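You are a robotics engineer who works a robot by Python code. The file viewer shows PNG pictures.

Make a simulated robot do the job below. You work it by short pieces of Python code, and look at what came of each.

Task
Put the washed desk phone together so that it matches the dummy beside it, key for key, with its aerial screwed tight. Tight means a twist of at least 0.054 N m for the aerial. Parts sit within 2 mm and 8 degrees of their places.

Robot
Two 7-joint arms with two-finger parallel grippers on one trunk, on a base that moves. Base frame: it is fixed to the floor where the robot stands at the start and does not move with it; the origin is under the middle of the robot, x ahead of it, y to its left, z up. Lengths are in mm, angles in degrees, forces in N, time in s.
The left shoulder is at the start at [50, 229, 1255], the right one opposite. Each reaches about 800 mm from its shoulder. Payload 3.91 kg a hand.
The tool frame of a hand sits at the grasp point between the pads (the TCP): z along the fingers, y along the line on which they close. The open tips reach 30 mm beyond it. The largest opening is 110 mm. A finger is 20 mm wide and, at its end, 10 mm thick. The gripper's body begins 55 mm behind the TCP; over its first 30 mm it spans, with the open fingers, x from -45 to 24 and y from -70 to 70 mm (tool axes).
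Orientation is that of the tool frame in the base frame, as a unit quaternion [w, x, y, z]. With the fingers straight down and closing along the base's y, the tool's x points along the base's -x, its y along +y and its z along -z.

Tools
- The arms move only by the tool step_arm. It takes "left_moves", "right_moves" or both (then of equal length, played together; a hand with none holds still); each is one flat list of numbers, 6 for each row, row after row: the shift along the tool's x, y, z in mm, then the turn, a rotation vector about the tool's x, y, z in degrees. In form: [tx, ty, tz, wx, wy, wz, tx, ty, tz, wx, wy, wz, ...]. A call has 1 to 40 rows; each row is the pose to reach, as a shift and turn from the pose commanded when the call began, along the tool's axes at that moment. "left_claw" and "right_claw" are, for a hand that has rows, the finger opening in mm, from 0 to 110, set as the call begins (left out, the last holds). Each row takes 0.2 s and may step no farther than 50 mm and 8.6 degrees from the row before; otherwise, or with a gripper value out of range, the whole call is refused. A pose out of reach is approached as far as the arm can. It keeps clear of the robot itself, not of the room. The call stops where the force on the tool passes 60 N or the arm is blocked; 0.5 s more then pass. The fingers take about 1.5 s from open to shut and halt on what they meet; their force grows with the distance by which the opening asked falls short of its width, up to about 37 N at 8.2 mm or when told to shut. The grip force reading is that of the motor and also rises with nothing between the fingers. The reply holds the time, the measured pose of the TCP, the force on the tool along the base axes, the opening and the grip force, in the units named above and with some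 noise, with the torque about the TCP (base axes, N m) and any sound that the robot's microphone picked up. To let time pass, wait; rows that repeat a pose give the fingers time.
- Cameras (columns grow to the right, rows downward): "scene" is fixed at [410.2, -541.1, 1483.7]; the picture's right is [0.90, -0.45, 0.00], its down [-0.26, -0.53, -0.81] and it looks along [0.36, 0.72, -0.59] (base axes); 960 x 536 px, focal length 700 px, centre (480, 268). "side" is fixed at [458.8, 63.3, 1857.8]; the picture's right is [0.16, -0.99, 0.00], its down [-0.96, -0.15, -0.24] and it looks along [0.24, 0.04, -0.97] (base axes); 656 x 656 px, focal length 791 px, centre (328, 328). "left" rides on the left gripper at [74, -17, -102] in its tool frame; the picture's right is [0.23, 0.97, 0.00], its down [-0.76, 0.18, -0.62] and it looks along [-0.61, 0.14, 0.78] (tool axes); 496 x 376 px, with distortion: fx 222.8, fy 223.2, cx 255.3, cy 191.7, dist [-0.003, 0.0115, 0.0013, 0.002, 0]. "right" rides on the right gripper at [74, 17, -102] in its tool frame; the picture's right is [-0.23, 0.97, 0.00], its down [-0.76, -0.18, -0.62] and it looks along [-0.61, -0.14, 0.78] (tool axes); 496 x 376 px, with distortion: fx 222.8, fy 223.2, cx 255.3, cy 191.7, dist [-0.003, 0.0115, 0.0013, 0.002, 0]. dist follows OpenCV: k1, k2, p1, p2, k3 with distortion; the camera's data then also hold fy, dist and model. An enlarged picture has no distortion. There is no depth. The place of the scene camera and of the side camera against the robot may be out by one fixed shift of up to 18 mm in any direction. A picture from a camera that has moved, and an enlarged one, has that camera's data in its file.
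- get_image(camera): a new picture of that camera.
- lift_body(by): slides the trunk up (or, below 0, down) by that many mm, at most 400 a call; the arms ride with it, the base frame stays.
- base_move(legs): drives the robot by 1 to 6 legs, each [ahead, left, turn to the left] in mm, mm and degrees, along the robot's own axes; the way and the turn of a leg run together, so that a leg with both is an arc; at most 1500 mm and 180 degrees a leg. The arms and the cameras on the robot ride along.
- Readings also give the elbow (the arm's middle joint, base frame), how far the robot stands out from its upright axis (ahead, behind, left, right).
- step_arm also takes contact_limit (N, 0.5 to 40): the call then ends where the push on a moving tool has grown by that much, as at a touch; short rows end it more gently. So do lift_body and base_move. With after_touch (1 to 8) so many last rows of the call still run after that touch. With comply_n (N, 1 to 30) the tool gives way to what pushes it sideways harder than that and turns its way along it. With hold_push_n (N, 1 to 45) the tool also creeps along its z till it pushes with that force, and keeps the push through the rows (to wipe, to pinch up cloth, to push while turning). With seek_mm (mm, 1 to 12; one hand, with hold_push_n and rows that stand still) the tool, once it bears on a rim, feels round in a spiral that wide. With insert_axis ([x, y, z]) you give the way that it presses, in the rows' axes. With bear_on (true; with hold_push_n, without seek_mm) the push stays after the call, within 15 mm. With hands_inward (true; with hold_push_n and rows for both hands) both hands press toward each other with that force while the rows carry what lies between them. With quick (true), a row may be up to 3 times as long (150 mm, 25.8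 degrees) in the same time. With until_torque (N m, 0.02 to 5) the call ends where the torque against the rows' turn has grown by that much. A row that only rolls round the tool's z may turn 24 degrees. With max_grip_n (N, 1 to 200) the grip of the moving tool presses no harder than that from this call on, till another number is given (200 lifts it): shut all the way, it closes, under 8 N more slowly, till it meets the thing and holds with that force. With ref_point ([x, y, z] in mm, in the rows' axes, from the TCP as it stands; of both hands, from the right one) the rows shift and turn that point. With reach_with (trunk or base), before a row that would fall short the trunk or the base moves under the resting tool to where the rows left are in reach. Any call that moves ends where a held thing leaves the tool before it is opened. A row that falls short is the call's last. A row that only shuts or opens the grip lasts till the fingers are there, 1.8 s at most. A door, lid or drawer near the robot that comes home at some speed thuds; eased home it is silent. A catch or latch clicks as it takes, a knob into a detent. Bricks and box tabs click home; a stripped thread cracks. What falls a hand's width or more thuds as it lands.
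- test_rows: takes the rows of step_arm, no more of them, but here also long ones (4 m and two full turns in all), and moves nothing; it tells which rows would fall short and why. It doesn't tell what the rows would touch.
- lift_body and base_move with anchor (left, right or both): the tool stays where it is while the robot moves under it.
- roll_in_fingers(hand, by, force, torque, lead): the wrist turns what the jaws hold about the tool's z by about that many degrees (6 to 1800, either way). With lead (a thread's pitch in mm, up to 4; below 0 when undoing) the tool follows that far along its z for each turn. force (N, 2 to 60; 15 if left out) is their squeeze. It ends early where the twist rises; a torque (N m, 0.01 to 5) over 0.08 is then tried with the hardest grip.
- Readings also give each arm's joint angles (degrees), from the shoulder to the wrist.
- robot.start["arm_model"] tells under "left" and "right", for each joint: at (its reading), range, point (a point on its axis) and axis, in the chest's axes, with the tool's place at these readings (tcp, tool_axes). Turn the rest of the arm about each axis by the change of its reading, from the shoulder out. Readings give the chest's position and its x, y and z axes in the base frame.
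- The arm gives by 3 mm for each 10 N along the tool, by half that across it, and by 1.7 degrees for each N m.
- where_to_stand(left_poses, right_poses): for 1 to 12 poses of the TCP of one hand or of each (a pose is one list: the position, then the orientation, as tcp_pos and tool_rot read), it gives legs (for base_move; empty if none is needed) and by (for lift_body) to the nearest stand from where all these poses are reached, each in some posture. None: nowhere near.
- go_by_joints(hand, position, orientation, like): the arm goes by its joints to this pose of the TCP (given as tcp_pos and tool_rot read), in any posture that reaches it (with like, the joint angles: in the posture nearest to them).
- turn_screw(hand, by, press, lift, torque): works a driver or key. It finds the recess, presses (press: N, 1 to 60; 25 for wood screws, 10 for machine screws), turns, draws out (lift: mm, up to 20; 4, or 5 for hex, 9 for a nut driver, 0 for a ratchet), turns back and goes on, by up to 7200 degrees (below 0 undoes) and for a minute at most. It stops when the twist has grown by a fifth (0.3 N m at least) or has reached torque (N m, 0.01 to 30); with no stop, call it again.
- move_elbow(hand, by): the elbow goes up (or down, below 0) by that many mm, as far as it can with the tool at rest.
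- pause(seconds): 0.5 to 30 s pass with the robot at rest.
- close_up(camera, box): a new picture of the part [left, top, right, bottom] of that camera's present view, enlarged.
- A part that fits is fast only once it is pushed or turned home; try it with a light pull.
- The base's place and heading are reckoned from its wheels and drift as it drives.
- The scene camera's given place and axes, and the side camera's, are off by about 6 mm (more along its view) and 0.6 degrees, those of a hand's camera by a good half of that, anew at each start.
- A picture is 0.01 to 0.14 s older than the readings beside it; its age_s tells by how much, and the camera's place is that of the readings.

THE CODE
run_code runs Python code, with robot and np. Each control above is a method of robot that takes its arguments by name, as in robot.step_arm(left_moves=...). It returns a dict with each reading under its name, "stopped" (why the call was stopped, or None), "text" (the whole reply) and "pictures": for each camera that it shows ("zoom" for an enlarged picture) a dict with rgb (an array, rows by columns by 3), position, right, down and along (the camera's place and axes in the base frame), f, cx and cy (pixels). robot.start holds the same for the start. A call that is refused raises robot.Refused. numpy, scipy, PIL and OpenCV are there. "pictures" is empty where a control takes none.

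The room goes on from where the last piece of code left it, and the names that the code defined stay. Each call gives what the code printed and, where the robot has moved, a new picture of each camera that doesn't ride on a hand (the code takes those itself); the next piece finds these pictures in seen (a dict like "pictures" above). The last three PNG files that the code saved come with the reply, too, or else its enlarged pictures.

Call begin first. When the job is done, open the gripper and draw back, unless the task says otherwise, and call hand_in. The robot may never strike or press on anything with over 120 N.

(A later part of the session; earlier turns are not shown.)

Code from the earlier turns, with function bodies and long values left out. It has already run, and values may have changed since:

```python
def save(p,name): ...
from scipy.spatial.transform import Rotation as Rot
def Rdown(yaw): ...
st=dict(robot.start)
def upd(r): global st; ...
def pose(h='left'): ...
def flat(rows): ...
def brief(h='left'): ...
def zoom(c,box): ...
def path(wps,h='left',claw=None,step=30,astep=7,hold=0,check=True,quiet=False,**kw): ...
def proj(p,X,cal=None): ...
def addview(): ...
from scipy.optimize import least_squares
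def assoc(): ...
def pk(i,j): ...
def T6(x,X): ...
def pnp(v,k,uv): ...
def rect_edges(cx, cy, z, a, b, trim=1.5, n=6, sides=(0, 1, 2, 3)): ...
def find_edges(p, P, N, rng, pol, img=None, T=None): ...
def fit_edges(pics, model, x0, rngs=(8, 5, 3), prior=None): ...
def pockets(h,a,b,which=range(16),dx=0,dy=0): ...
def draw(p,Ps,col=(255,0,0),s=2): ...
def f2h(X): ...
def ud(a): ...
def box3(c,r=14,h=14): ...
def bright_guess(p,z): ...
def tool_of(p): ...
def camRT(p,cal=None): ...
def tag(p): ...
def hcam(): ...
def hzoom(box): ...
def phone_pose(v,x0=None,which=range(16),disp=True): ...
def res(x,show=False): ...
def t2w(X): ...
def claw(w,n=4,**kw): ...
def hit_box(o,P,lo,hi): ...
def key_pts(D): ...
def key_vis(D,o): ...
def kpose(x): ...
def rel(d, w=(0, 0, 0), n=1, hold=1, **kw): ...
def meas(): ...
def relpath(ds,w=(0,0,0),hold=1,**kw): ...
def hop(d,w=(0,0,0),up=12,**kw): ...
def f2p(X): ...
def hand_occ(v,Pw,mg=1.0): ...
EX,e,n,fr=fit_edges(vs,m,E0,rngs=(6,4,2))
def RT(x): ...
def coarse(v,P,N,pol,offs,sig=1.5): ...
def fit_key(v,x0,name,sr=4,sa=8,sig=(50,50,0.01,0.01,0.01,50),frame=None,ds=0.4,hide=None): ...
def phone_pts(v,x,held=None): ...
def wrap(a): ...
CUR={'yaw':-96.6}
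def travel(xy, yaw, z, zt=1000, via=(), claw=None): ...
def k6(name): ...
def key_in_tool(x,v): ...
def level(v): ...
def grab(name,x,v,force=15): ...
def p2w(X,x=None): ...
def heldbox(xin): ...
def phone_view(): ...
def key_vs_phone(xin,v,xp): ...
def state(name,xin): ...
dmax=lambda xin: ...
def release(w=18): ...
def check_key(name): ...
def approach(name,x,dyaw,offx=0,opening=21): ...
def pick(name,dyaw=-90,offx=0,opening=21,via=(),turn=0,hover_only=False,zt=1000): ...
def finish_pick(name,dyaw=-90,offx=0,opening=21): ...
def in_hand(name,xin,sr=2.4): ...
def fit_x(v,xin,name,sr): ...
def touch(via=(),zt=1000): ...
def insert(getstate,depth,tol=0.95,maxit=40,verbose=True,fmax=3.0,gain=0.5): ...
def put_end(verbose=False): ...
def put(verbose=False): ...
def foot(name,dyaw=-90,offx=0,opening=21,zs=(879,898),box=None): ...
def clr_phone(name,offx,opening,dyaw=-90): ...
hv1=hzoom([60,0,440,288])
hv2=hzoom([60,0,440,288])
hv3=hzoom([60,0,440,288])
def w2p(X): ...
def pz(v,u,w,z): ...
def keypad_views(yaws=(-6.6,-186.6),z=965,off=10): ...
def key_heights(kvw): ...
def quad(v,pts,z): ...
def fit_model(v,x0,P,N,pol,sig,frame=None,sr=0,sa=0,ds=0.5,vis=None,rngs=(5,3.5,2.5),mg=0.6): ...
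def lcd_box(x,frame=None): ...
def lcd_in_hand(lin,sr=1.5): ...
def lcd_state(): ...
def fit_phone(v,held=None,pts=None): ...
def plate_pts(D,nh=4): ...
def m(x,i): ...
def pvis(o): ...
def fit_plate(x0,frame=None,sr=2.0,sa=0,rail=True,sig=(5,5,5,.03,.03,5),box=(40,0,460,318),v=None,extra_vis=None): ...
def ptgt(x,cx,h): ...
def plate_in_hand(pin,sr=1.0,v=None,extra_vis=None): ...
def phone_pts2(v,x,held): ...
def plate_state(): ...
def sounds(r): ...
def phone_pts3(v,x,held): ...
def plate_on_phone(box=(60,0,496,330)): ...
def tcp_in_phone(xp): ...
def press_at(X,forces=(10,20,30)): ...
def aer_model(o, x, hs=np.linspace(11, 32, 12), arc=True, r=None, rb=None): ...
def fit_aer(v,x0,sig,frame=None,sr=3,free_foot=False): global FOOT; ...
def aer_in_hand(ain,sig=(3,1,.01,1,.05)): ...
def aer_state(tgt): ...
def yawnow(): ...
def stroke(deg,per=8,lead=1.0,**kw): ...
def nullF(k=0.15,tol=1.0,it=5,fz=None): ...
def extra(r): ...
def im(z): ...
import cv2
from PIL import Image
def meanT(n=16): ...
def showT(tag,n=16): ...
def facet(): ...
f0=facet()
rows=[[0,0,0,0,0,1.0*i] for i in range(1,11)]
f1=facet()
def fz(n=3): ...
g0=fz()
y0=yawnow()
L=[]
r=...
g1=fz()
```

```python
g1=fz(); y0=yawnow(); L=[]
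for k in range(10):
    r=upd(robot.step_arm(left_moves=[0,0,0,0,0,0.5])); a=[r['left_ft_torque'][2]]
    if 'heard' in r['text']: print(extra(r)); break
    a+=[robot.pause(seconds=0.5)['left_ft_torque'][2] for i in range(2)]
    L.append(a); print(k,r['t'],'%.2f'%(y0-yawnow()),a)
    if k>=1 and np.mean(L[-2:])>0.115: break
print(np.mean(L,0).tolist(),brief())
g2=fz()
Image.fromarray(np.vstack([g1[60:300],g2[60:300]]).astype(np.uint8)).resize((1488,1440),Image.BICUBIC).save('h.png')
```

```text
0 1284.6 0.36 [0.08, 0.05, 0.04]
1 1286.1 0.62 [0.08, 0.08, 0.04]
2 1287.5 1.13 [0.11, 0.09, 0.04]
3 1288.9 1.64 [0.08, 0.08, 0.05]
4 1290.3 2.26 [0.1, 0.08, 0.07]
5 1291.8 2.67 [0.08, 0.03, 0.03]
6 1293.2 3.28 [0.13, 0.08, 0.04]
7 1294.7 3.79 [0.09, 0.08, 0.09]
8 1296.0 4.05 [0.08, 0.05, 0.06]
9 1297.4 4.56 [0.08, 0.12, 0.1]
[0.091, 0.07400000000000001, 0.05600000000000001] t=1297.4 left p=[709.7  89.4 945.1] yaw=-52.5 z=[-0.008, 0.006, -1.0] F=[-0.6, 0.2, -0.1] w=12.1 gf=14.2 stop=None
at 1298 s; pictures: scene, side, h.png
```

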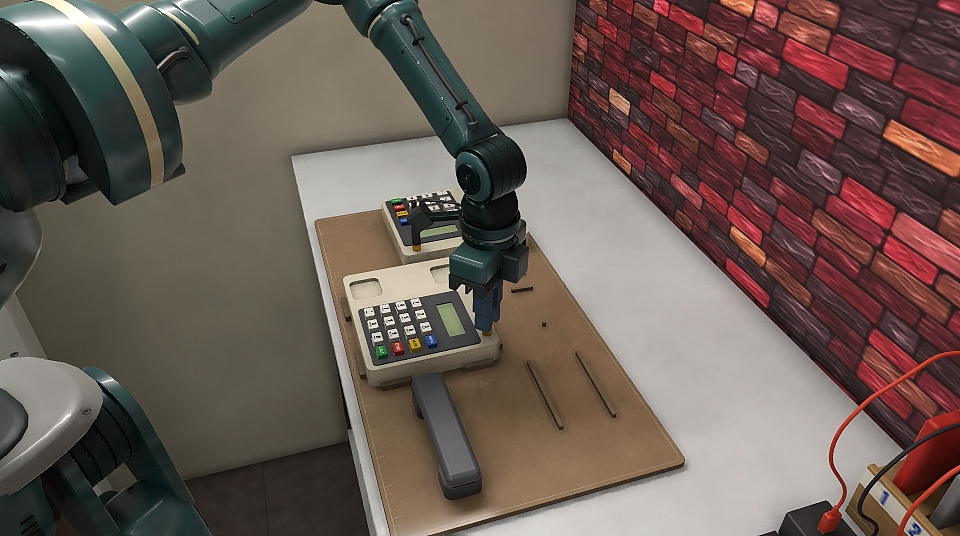

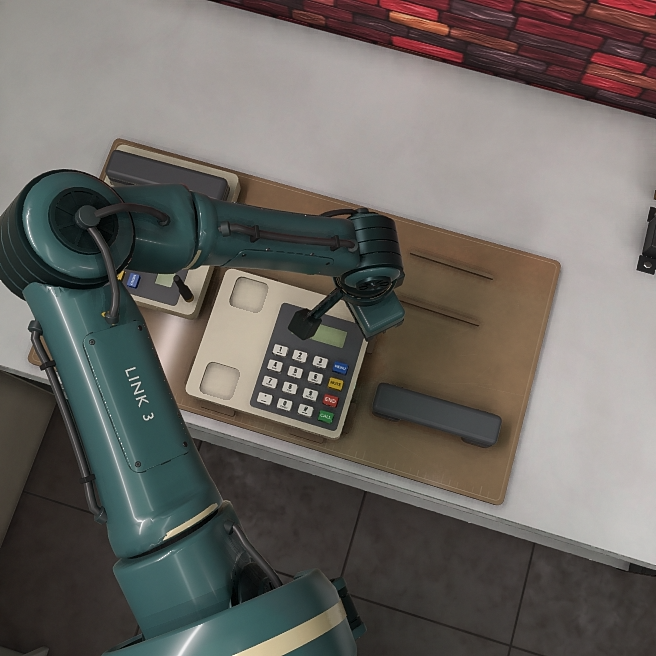

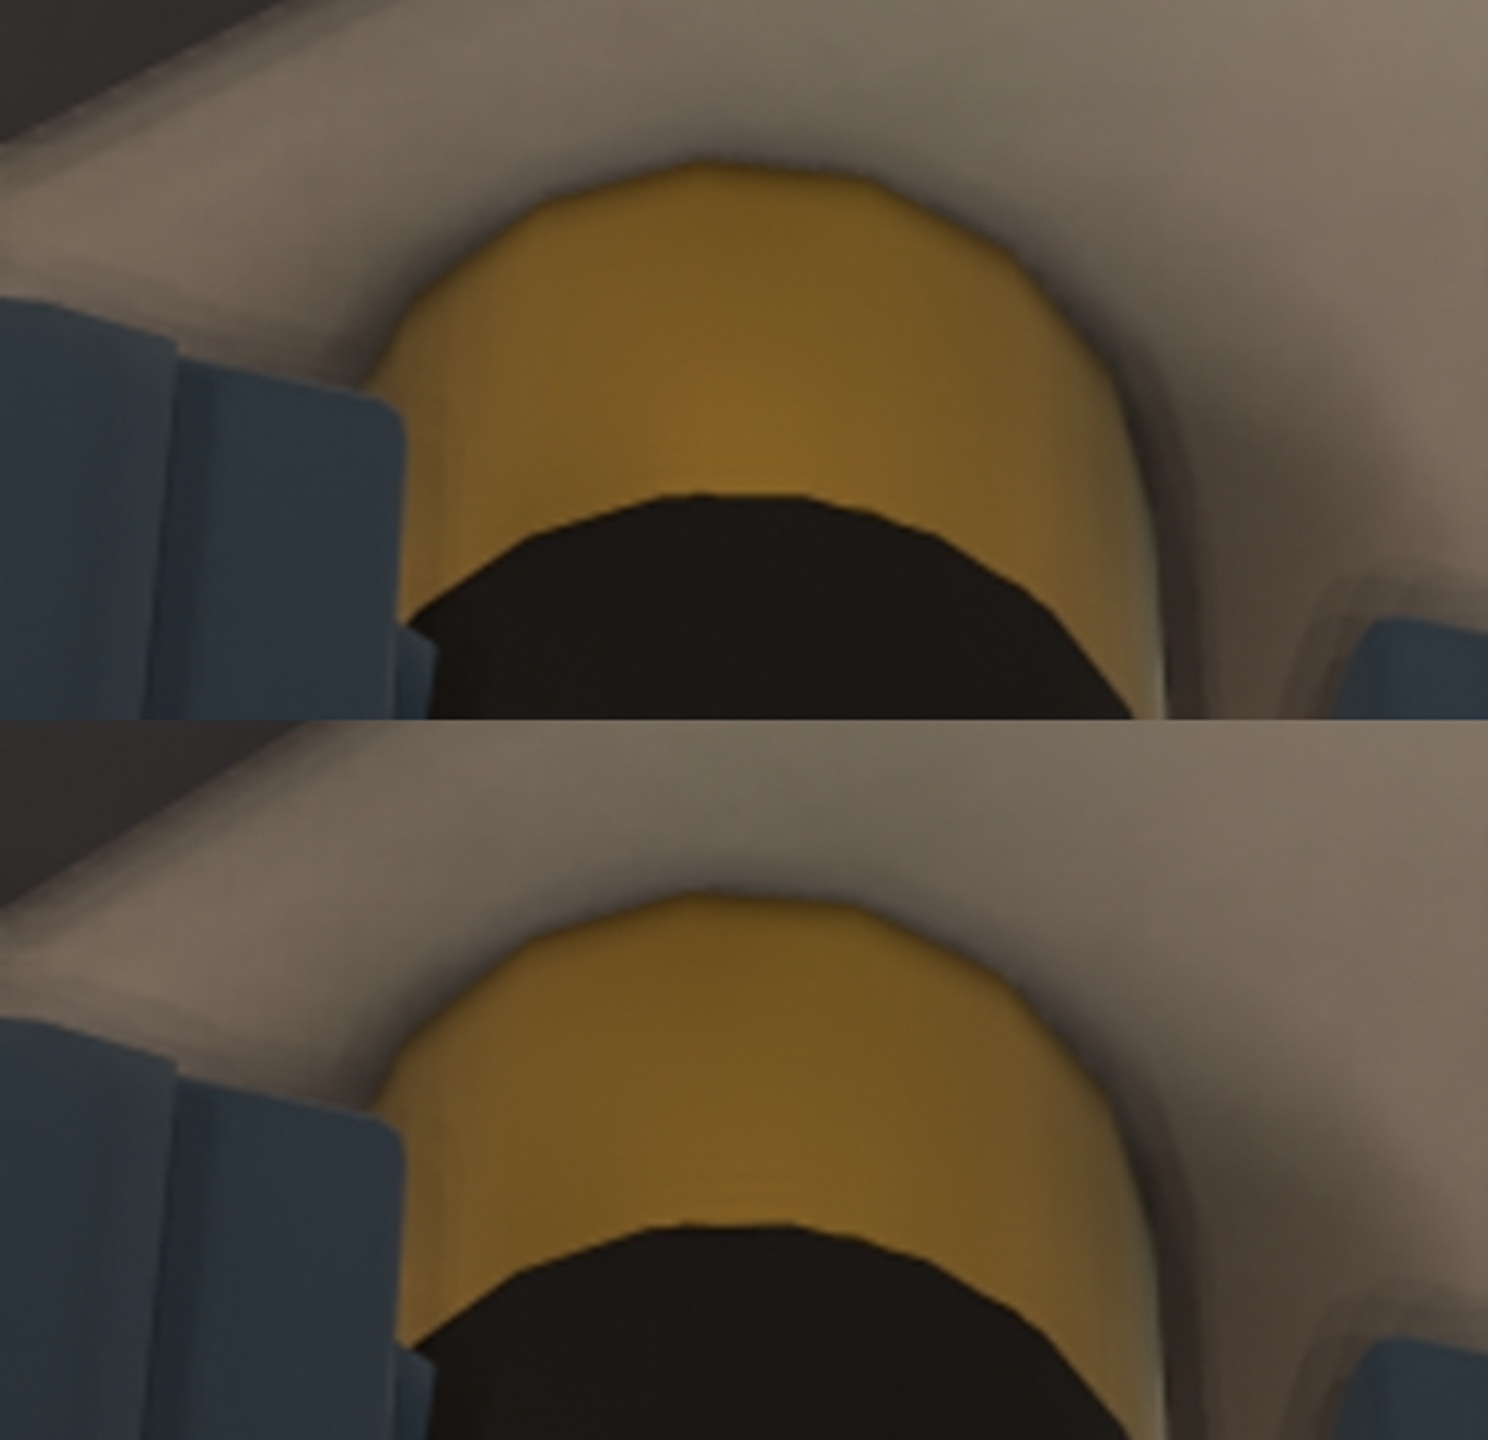

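```python
claw(50,n=6,max_grip_n=200); print(brief())
CUR['yaw']=yawnow()
p,R=pose()
path([([p[0],p[1],1035],R)],step=15,hold=1); assert not st['stopped']
upd(robot.move_elbow(hand='left',by=-40)); print(brief(),st['left_joint angles'],st['trunk travel left (down, up)'])
z1=zoom('scene',[440,260,540,345]); z2=zoom('scene',[375,180,475,265]); v=hzoom([120,0,400,210])
```

```text
t=1301.0 left p=[709.9  89.4 945.1] yaw=-53.2 z=[-0.007, 0.008, -1.0] F=[0.5, -0.3, -0.4] w=50.0 gf=0.1 stop=None
t=1302.6 left p=[ 707.5   90.1 1035.8] yaw=-53.2 z=[-0.007, 0.008, -1.0] F=[0.1, -0.8, -0.6] w=50.0 gf=0.1 stop=None
t=1303.6 left p=[ 707.9   90.1 1036.1] yaw=-53.2 z=[-0.007, 0.008, -1.0] F=[-0.1, -0.5, -0.5] w=50.0 gf=0.1 stop=None [39.7, 111.7, -57.8, 116.8, 98.6, -69.2, 14.8] [-469.0, 34.0]
at 1304 s; pictures: scene, side, 2274_zoom.png, 2275_zoom.png, 2276_zoom.png
```

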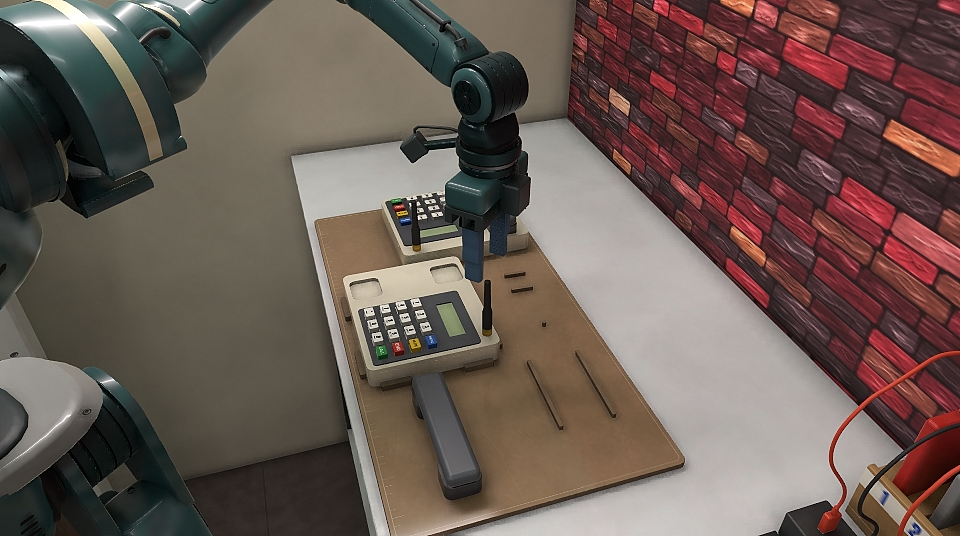

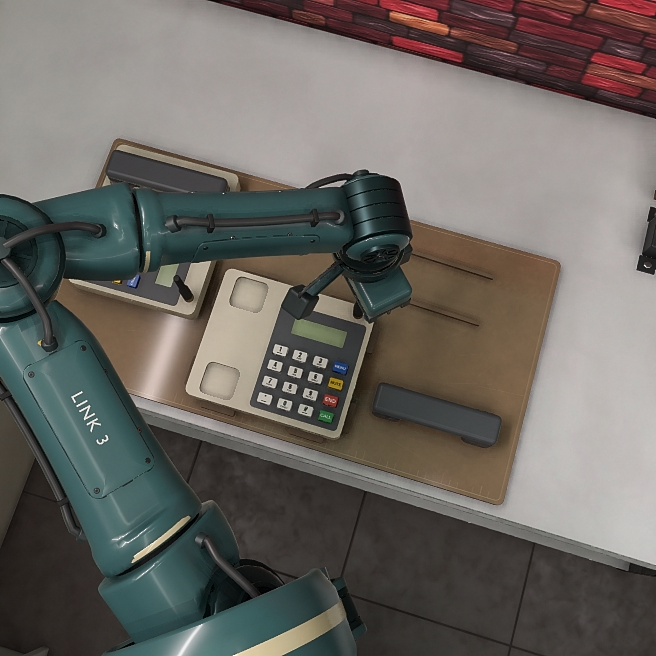

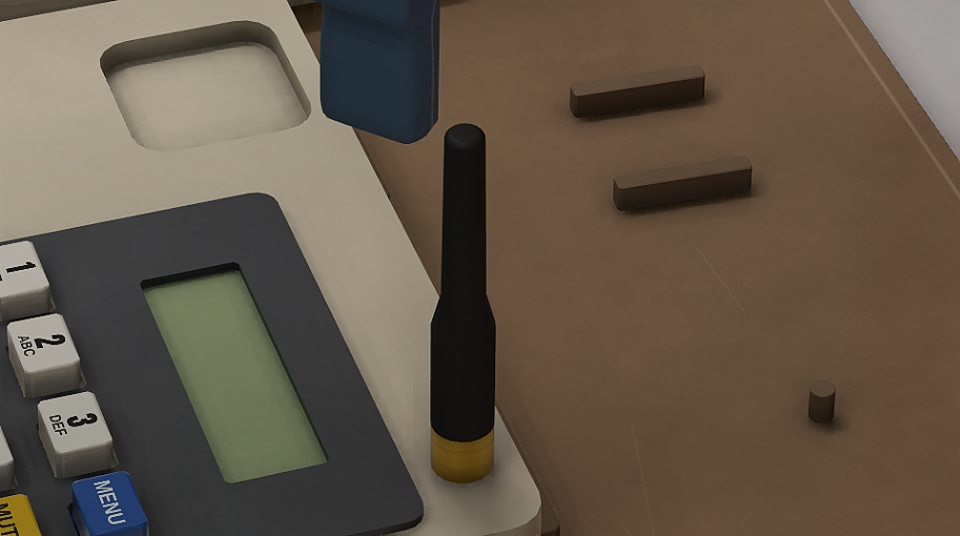

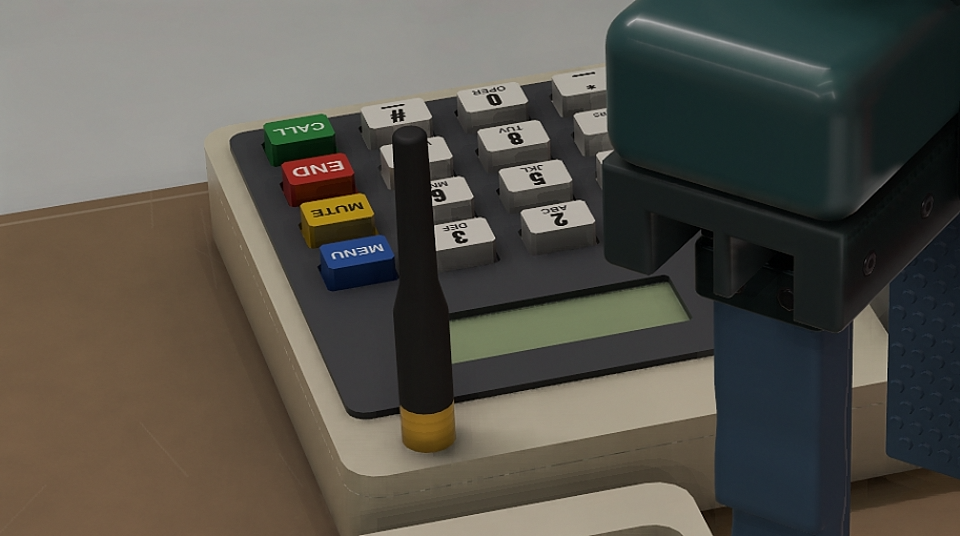

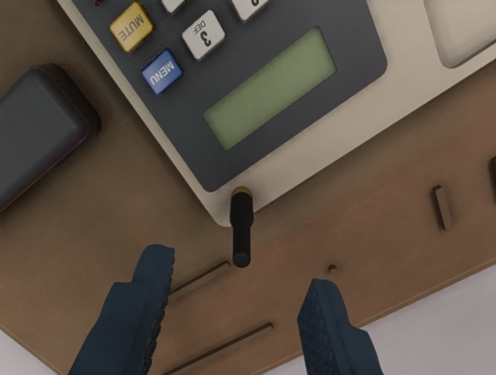

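```python
c=p2w([11.8,-167,0]); print(c)
travel(c[:2],-96.57,975,zt=1035,claw=80)
print(brief(),st['left_joint angles'])
v=hzoom([0,0,496,376])
```

```text
[603.71 -26.25 891.72]
t=1306.3 left p=[604.8 -24.7 978.1] yaw=-96.3 z=[0.001, -0.001, -1.0] F=[-0.2, 0.7, -0.1] w=80.1 gf=0.1 stop=None [33.4, 84.2, -48.5, 127.3, 76.8, -81.2, 5.1]
at 1306 s; pictures: scene, side, 2282_zoom.png
```

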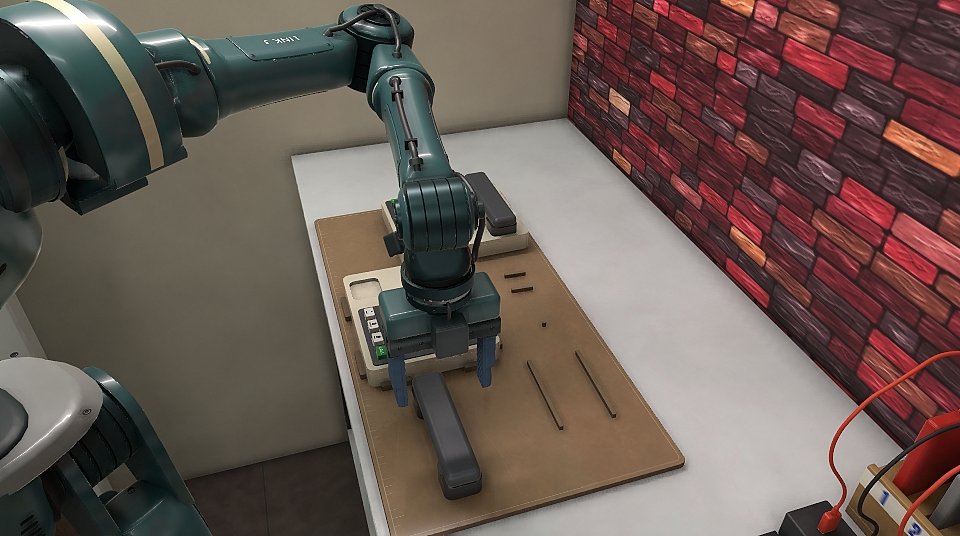

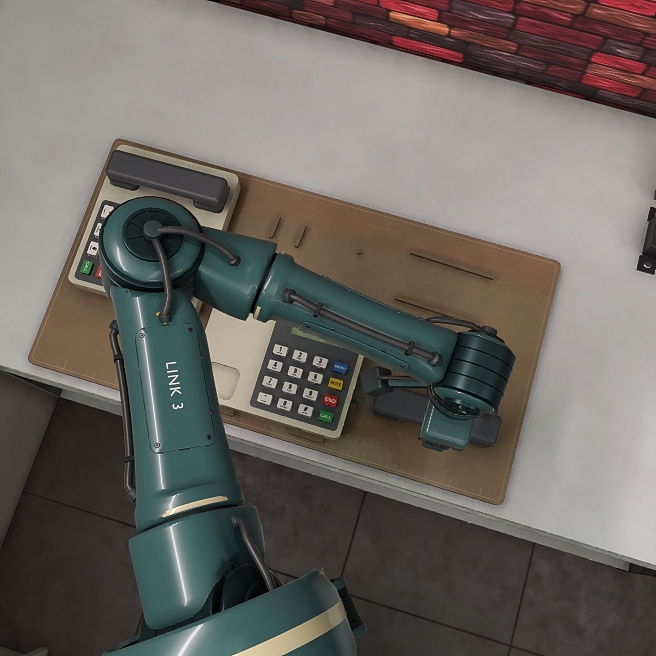

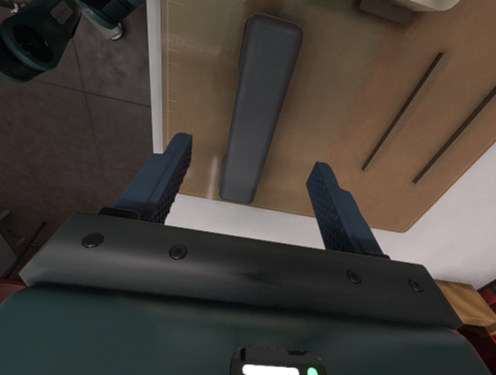

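```python
import linecache,re,ast
msg=extra
hits=[]
for k,val in linecache.cache.items():
    if len(val)==4:
        src=''.join(val[2])
        for name in ('extra','im','facet','fz','stroke'):
            if re.search(r'^def %s\('%name,src,re.M) and 'site-packages' not in k and '/lib/' not in k: hits.append((k,name))
print(hits)
for k,name in hits:
    if name=='extra':
        src=''.join(linecache.cache[k][2]); t=ast.parse(src)
        for n_ in t.body:
            if isinstance(n_,ast.FunctionDef) and n_.name=='extra': print(k,'\n',ast.get_source_segment(src,n_))
va=hzoom([215,0,325,83]); vb=hzoom([195,150,278,213]); vc=hzoom([130,0,410,212])
```

```text
[('code27', 'extra'), ('code85', 'stroke'), ('code88', 'extra'), ('code88', 'im'), ('code93', 'facet'), ('code94', 'fz')]
code27 
 def extra(x):
    # outline Xmin,Xmax,Ymin,Ymax ; wells X1,X2,Y,a,b
    L=[rect_edges((x[0]+x[1])/2,(x[2]+x[3])/2,HP,(x[1]-x[0])/2,(x[3]-x[2])/2,trim=14,n=36)]
    L+=[rect_edges(x[4],x[6],HP,x[7],x[8],trim=12,n=7),rect_edges(x[5],x[6],HP,x[7],x[8],trim=12,n=7)]
    return np.vstack([l[0] for l in L]),np.vstack([l[1] for l in L]),np.r_[-np.ones(144),np.ones(56)]
code88 
 def extra(r): return [l for l in r['text'].split('\n') if not l.startswith(('left_','right_','chest','stands','robot x','trunk'))]
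at 1306 s; pictures: 2284_zoom.png, 2285_zoom.png, 2286_zoom.png
```

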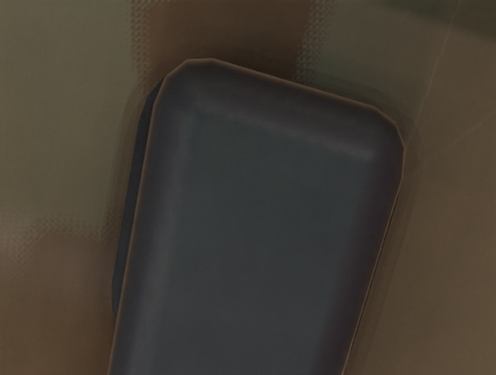

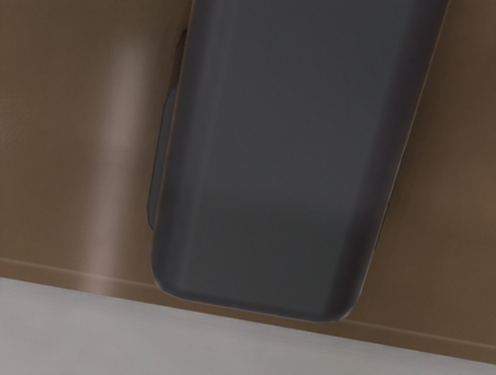

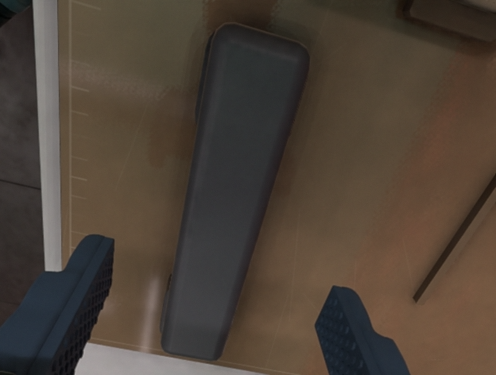

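```python
src=''.join(linecache.cache['code27'][2]); t=ast.parse(src)
for n_ in t.body:
    if isinstance(n_,ast.FunctionDef) and n_.name=='extra': exec(ast.get_source_segment(src,n_))
print(extra(EX)[0].shape, EX)
def chroma(v,s=0.8):
    a=cv2.GaussianBlur(v['rgb'].astype(np.float32),(0,0),s); return (a[...,0]-a[...,2])/(a.sum(2)+12)
ims=[]
for q in (hv1,hv2,hv3,vc):
    print(q['rgb'].shape,w2p(camRT(q)[1]))
    ims+= [q['rgb']]
for q in (hv1,hv2,hv3,vc):
    ims+= [cv2.cvtColor(np.clip(chroma(q)*800+80,0,255).astype(np.uint8),cv2.COLOR_GRAY2RGB)]
Image.fromarray(np.vstack([np.hstack([cv2.resize(a,(496,376)) for a in ims[:4]]),np.hstack([cv2.resize(a,(496,376)) for a in ims[4:]])])).save('m.png')
```

```text
(200, 3) [-53.72 119.03 -62.87 140.13  91.31 -26.33 101.33  21.06  22.07]
(375, 496, 3) [ -32.59 -126.89  175.9 ]
(375, 496, 3) [ -67.77 -209.5   193.67]
(375, 496, 3) [  66.92 -177.3   194.42]
(375, 496, 3) [ -5.   -89.75 188.94]
at 1306 s; pictures: m.png
```

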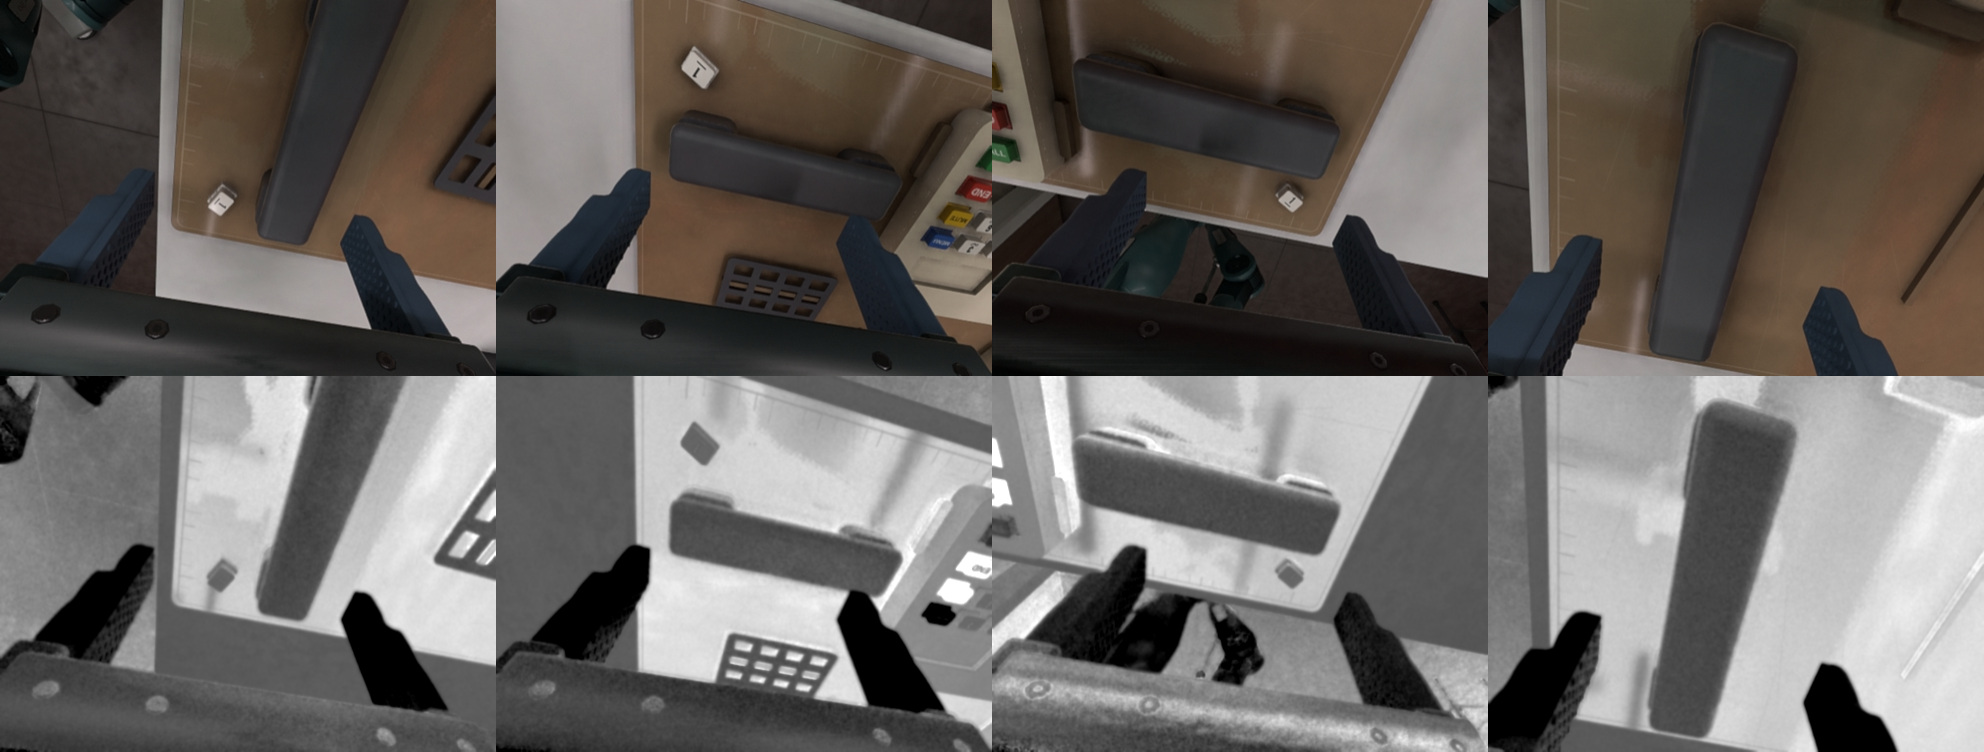

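```python
from scipy.spatial import ConvexHull
from scipy.ndimage import map_coordinates
_th=np.radians(np.arange(0,90.1,7.5))
_oct=np.array([[np.cos(b)*np.cos(a),np.cos(b)*np.sin(a),np.sin(b)] for b in _th for a in _th])
def rbox(c,h,r):
    return np.vstack([np.array(c)+s*(np.array(h)-r)+s*_oct*r for s in np.array([[a,b,c_] for a in(1,-1) for b in(1,-1) for c_ in(1,-1)])])
def rprism(cx,a,b,r,z0,z1,e=1.5):
    ring=lambda a,b,r:np.vstack([np.array([cx,0])+s*(np.array([a,b])-r)+s*r*np.c_[np.cos(_th),np.sin(_th)] for s in np.array([[1,1],[-1,1],[-1,-1],[1,-1]])])
    o=ring(a,b,r); i=ring(a-e,b-e,r-e)
    return np.vstack([np.c_[o,np.full(len(o),z0+e)],np.c_[o,np.full(len(o),z1)],np.c_[i,np.full(len(i),z0)]])
def hs_parts(g):
    A,B,T,U,r,px,pa,pb,pr,pt=g
    return [rbox([0,0,(T+U)/2],[A,B,(T-U)/2],r),rprism(px,pa,pb,pr,0,pt),rprism(-px,pa,pb,pr,0,pt)]
def sil(v,parts,step=4):
    UV=[proj(v,p) for p in parts]; Hs=[ConvexHull(u) for u in UV]; out=[]
    for k,(u,h) in enumerate(zip(UV,Hs)):
        vs=h.vertices; a=u[vs]; b=np.roll(a,-1,0); L=np.linalg.norm(b-a,axis=1); cs=np.r_[0,np.cumsum(L)]
        s=np.arange(0,cs[-1],step); j=np.searchsorted(cs,s,side='right')-1; f=(s-cs[j])/L[j]
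        q=a[j]+(b[j]-a[j])*f[:,None]; t=(b[j]-a[j])/L[j][:,None]; n=np.c_[t[:,1],-t[:,0]]
        i0=vs[j]; i1=np.roll(vs,-1)[j]; ok=np.ones(len(q),bool)
        for m,h2 in enumerate(Hs):
            if m!=k: ok&=(q@h2.equations[:,:2].T+h2.equations[:,2]).max(1)>2.5
        Pw=parts[k][i0]*(1-f[:,None])+parts[k][i1]*f[:,None]
        H,W=v['rgb'].shape[:2]; ok&=(q[:,0]>5)&(q[:,0]<W-5)&(q[:,1]>5)&(q[:,1]<H-5)
        if 'tR' in v: ok&=~hand_occ(v,Pw,2.0)
        out.append((k,q[ok],n[ok],i0[ok],i1[ok]))
    return out
def sil_edges(v,q,n,rng):
    img=cv2.GaussianBlur(np.sqrt(v['rgb'].astype(np.float32))*12,(0,0),0.9)
    s=np.arange(-rng-1,rng+1.01,0.25); X=q[:,None]+n[:,None]*s[None,:,None]
    pr=np.stack([map_coordinates(img[...,c],[X[...,1],X[...,0]],order=1,mode='nearest') for c in range(3)],-1)
    g=(pr[:,4:]-pr[:,:-4]); m=np.maximum(g[...,0]*1.5-g[...,2]*0.7+g[...,1]*0.2,0); ss=s[2:-2]
    k=m.argmax(1); return q+n*ss[k][:,None],(m.max(1)>2.0)&(k>0)&(k<len(ss)-1)
def fit_sil(views,model,x0,sig,rngs=(8,5,3,2.5),use=(0,1,2)):
    x0=np.array(x0,float); x=x0.copy(); sig=np.array(sig,float)
    for rng in rngs:
        D=[]
        for i,v in enumerate(views):
            for k,q,n,i0,i1 in sil(v,model(x,i)):
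                if len(q) and k in use:
                    e,ok=sil_edges(v,q,n,rng); D.append((i,k,e[ok],i0[ok],i1[ok],n[ok]))
        def res(y):
            M=[model(y,i) for i in range(len(views))]; r=[]
            for i,k,e,i0,i1,n in D:
                if len(e)==0: continue
                a=proj(views[i],M[i][k][i0]); b=proj(views[i],M[i][k][i1]); t=b-a; L=np.linalg.norm(t,axis=1); t/=L[:,None]+1e-9
                nn=np.where((L>8)[:,None],np.c_[t[:,1],-t[:,0]],n); r.append(((e-(a+b)/2)*nn).sum(1))
            return np.concatenate(r+[(y-x0)/sig*0.5])
        s=least_squares(res,x,loss='cauchy',f_scale=0.7); x=s.x
    return x,dict(e=round(float(np.median(np.abs(s.fun))),2),n=len(s.fun),fr=round(float(np.mean(np.abs(s.fun)<1)),2))
def draw_sil(v,parts,s=2):
    a=cv2.resize(v['rgb'],None,fx=s,fy=s,interpolation=cv2.INTER_CUBIC); a=np.clip(a*1.5,0,255).astype(np.uint8)
    for k,q,n,_,_ in sil(v,parts,step=6):
        for u,w in q: cv2.circle(a,(int(round((u+.5)*s-.5)),int(round((w+.5)*s-.5))),1,[(255,0,0),(0,255,0),(0,255,255)][k],-1)
    return a
def place(parts,x6,frame=None):
    R,t=RT(x6); out=[R.apply(p)+t for p in parts]
    return out if frame is None else [frame[0].apply(p)+frame[1] for p in out]
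VS=[hv1,hv2,hv3,vc]
G0=[79,18.5,34,14,6,58.8,20,21,8,14]
def mdl(x,i):
    off=x[13+3*i:16+3*i]
    return place(hs_parts(x[3:13]),[x[0]+off[0],x[1]+off[1],868.2+off[2],0,0,x[2]])
x0=np.r_[c[0],c[1],83.4,G0,np.zeros(12)]; sg=np.r_[5,5,3, 3,2,3,3,2,1,1.5,1.5,2,2, np.full(12,0.3)]
xh,q=fit_sil(VS,mdl,x0,sg,rngs=(8,6,4,3,2.5)); print(q,xh[:3].round(2).tolist(),xh[3:13].round(2).tolist(),xh[13:].round(2).tolist())
a=[draw_sil(v_,mdl(xh,i)) for i,v_ in enumerate(VS)]
Image.fromarray(np.vstack([np.hstack(a[:2]),np.hstack(a[2:])])).save('m.png')
save(zoom('scene',[400,420,520,505]),'s.png'); save(zoom('scene',[440,165,540,245]),'d.png')
```

```text
{'e': 0.25, 'n': 604, 'fr': 0.98} [603.42, -26.56, 83.73] [78.4, 18.57, 37.42, 23.51, 6.75, 57.82, 19.82, 21.0, 9.18, 21.29] [0.42, 0.05, 0.12, -0.64, -0.87, -0.48, 0.08, -0.09, -0.26, -0.1, 0.33, 1.36]
at 1306 s; pictures: m.png, s.png, d.png
```

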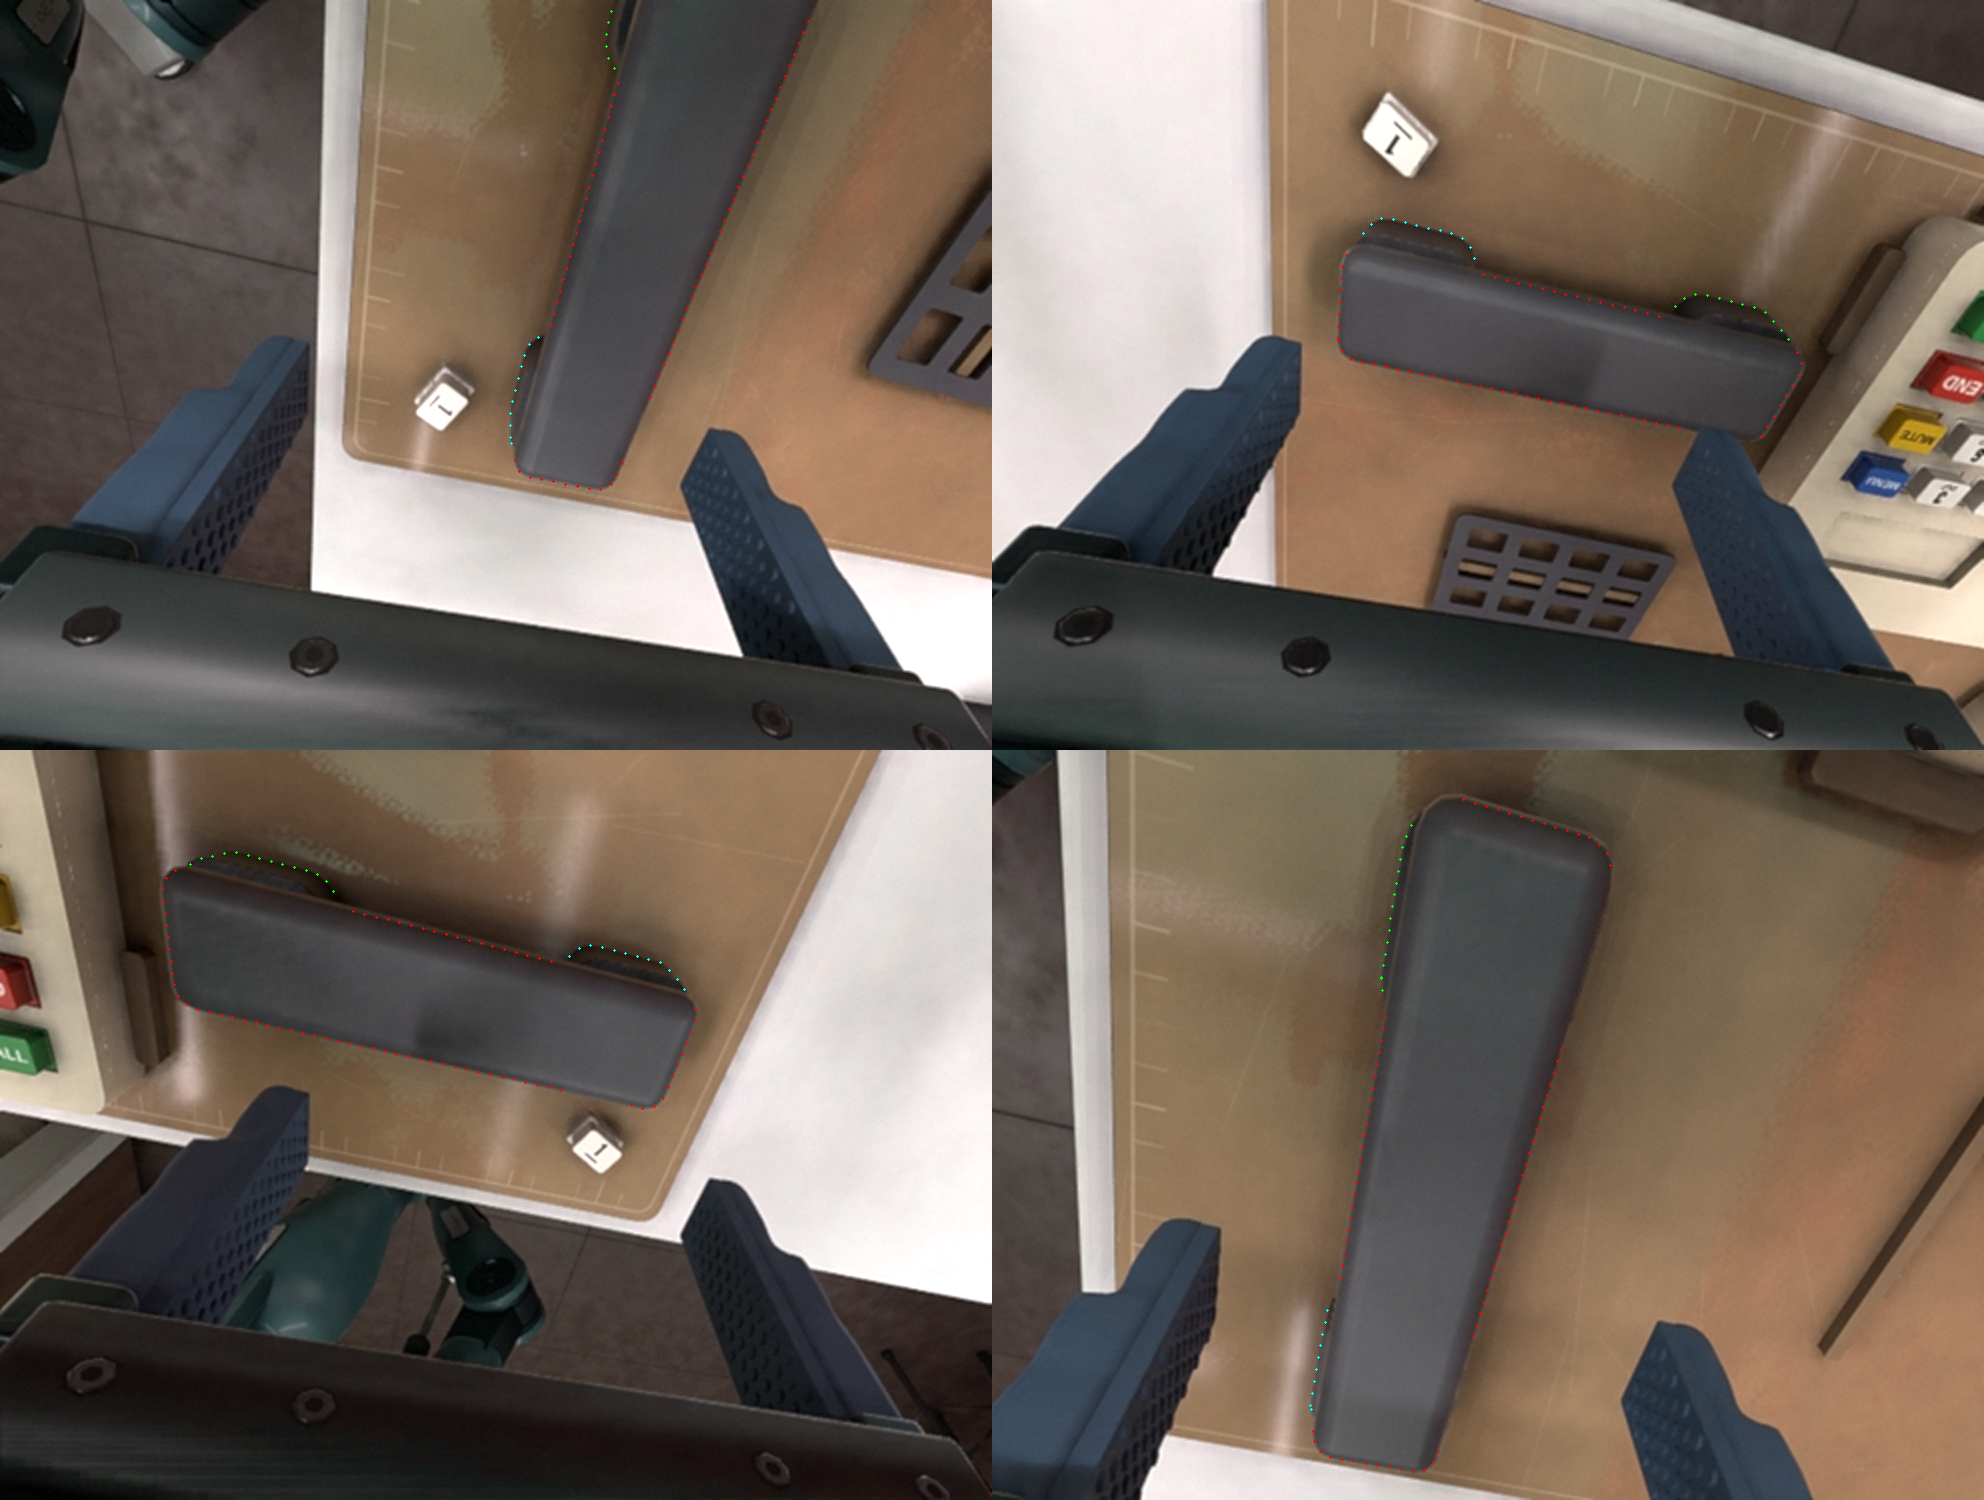

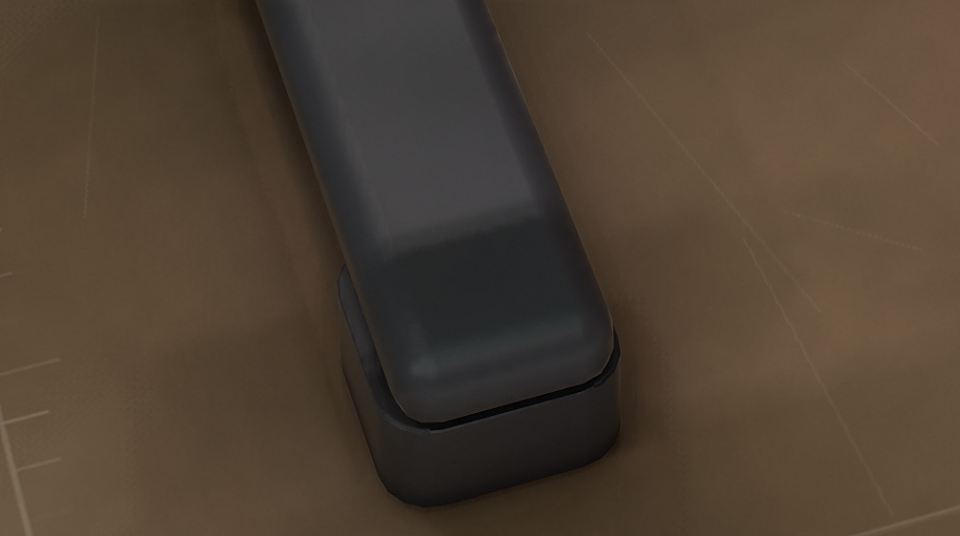

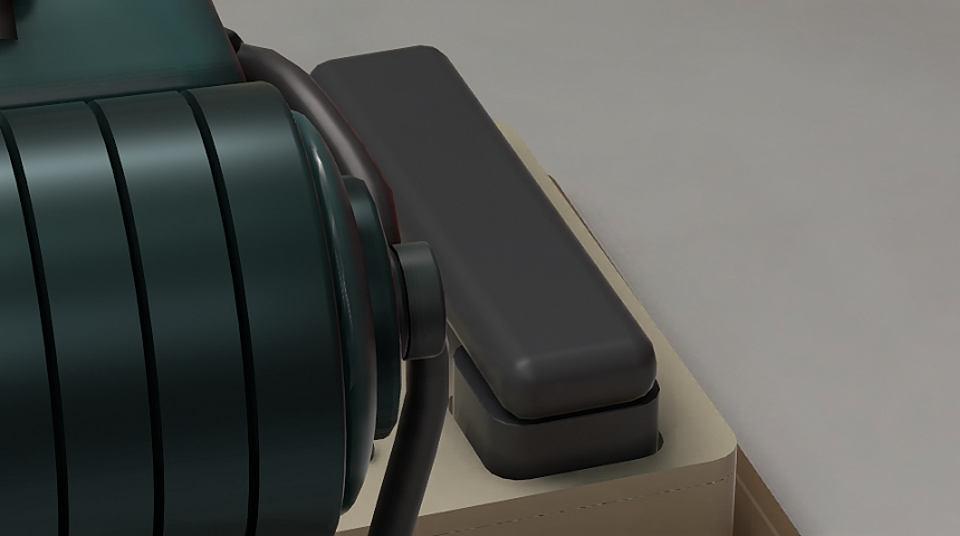

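```python
GH=xh[3:13].copy(); HP_=hs_parts(GH)
yawh=xh[2]-180
path([([xh[0],xh[1],935],Rdown(yawh))],step=15,hold=2,claw=62); CUR['yaw']=yawh
def hs_in_hand(x0=None,sig=(3,3,2,0.3,0.3,2),rngs=(7,4,2.5),use=(0,1,2),v=None):
    v=v or hzoom([0,0,496,376]); fr=level(v)
    if x0 is None:
        t=fr[0].inv().apply(np.r_[xh[0],xh[1],868.2]-fr[1]); Rr=fr[0].inv()*Rot.from_euler('z',yawh,degrees=True); rv=Rr.as_rotvec(degrees=True); x0=np.r_[t,rv]
    x,q=fit_sil([v],lambda y,i:place(HP_,y,fr),x0,sig,rngs=rngs,use=use)
    return x,q,v
hin,q,v=hs_in_hand(); print(hin.round(2).tolist(),q)
Image.fromarray(draw_sil(v,place(HP_,hin,level(v)))).save('m.png')
```

```text
t=1307.4 left p=[603.6 -26.2 934.9] yaw=-96.5 z=[-0.007, 0.005, -1.0] F=[0.4, 0.0, -0.4] w=62.2 gf=0.0 stop=None
[-0.02, 0.35, -66.62, 0.36, -0.24, -0.08] {'e': 0.23, 'n': 80, 'fr': 1.0}
at 1307 s; pictures: scene, side, m.png
```

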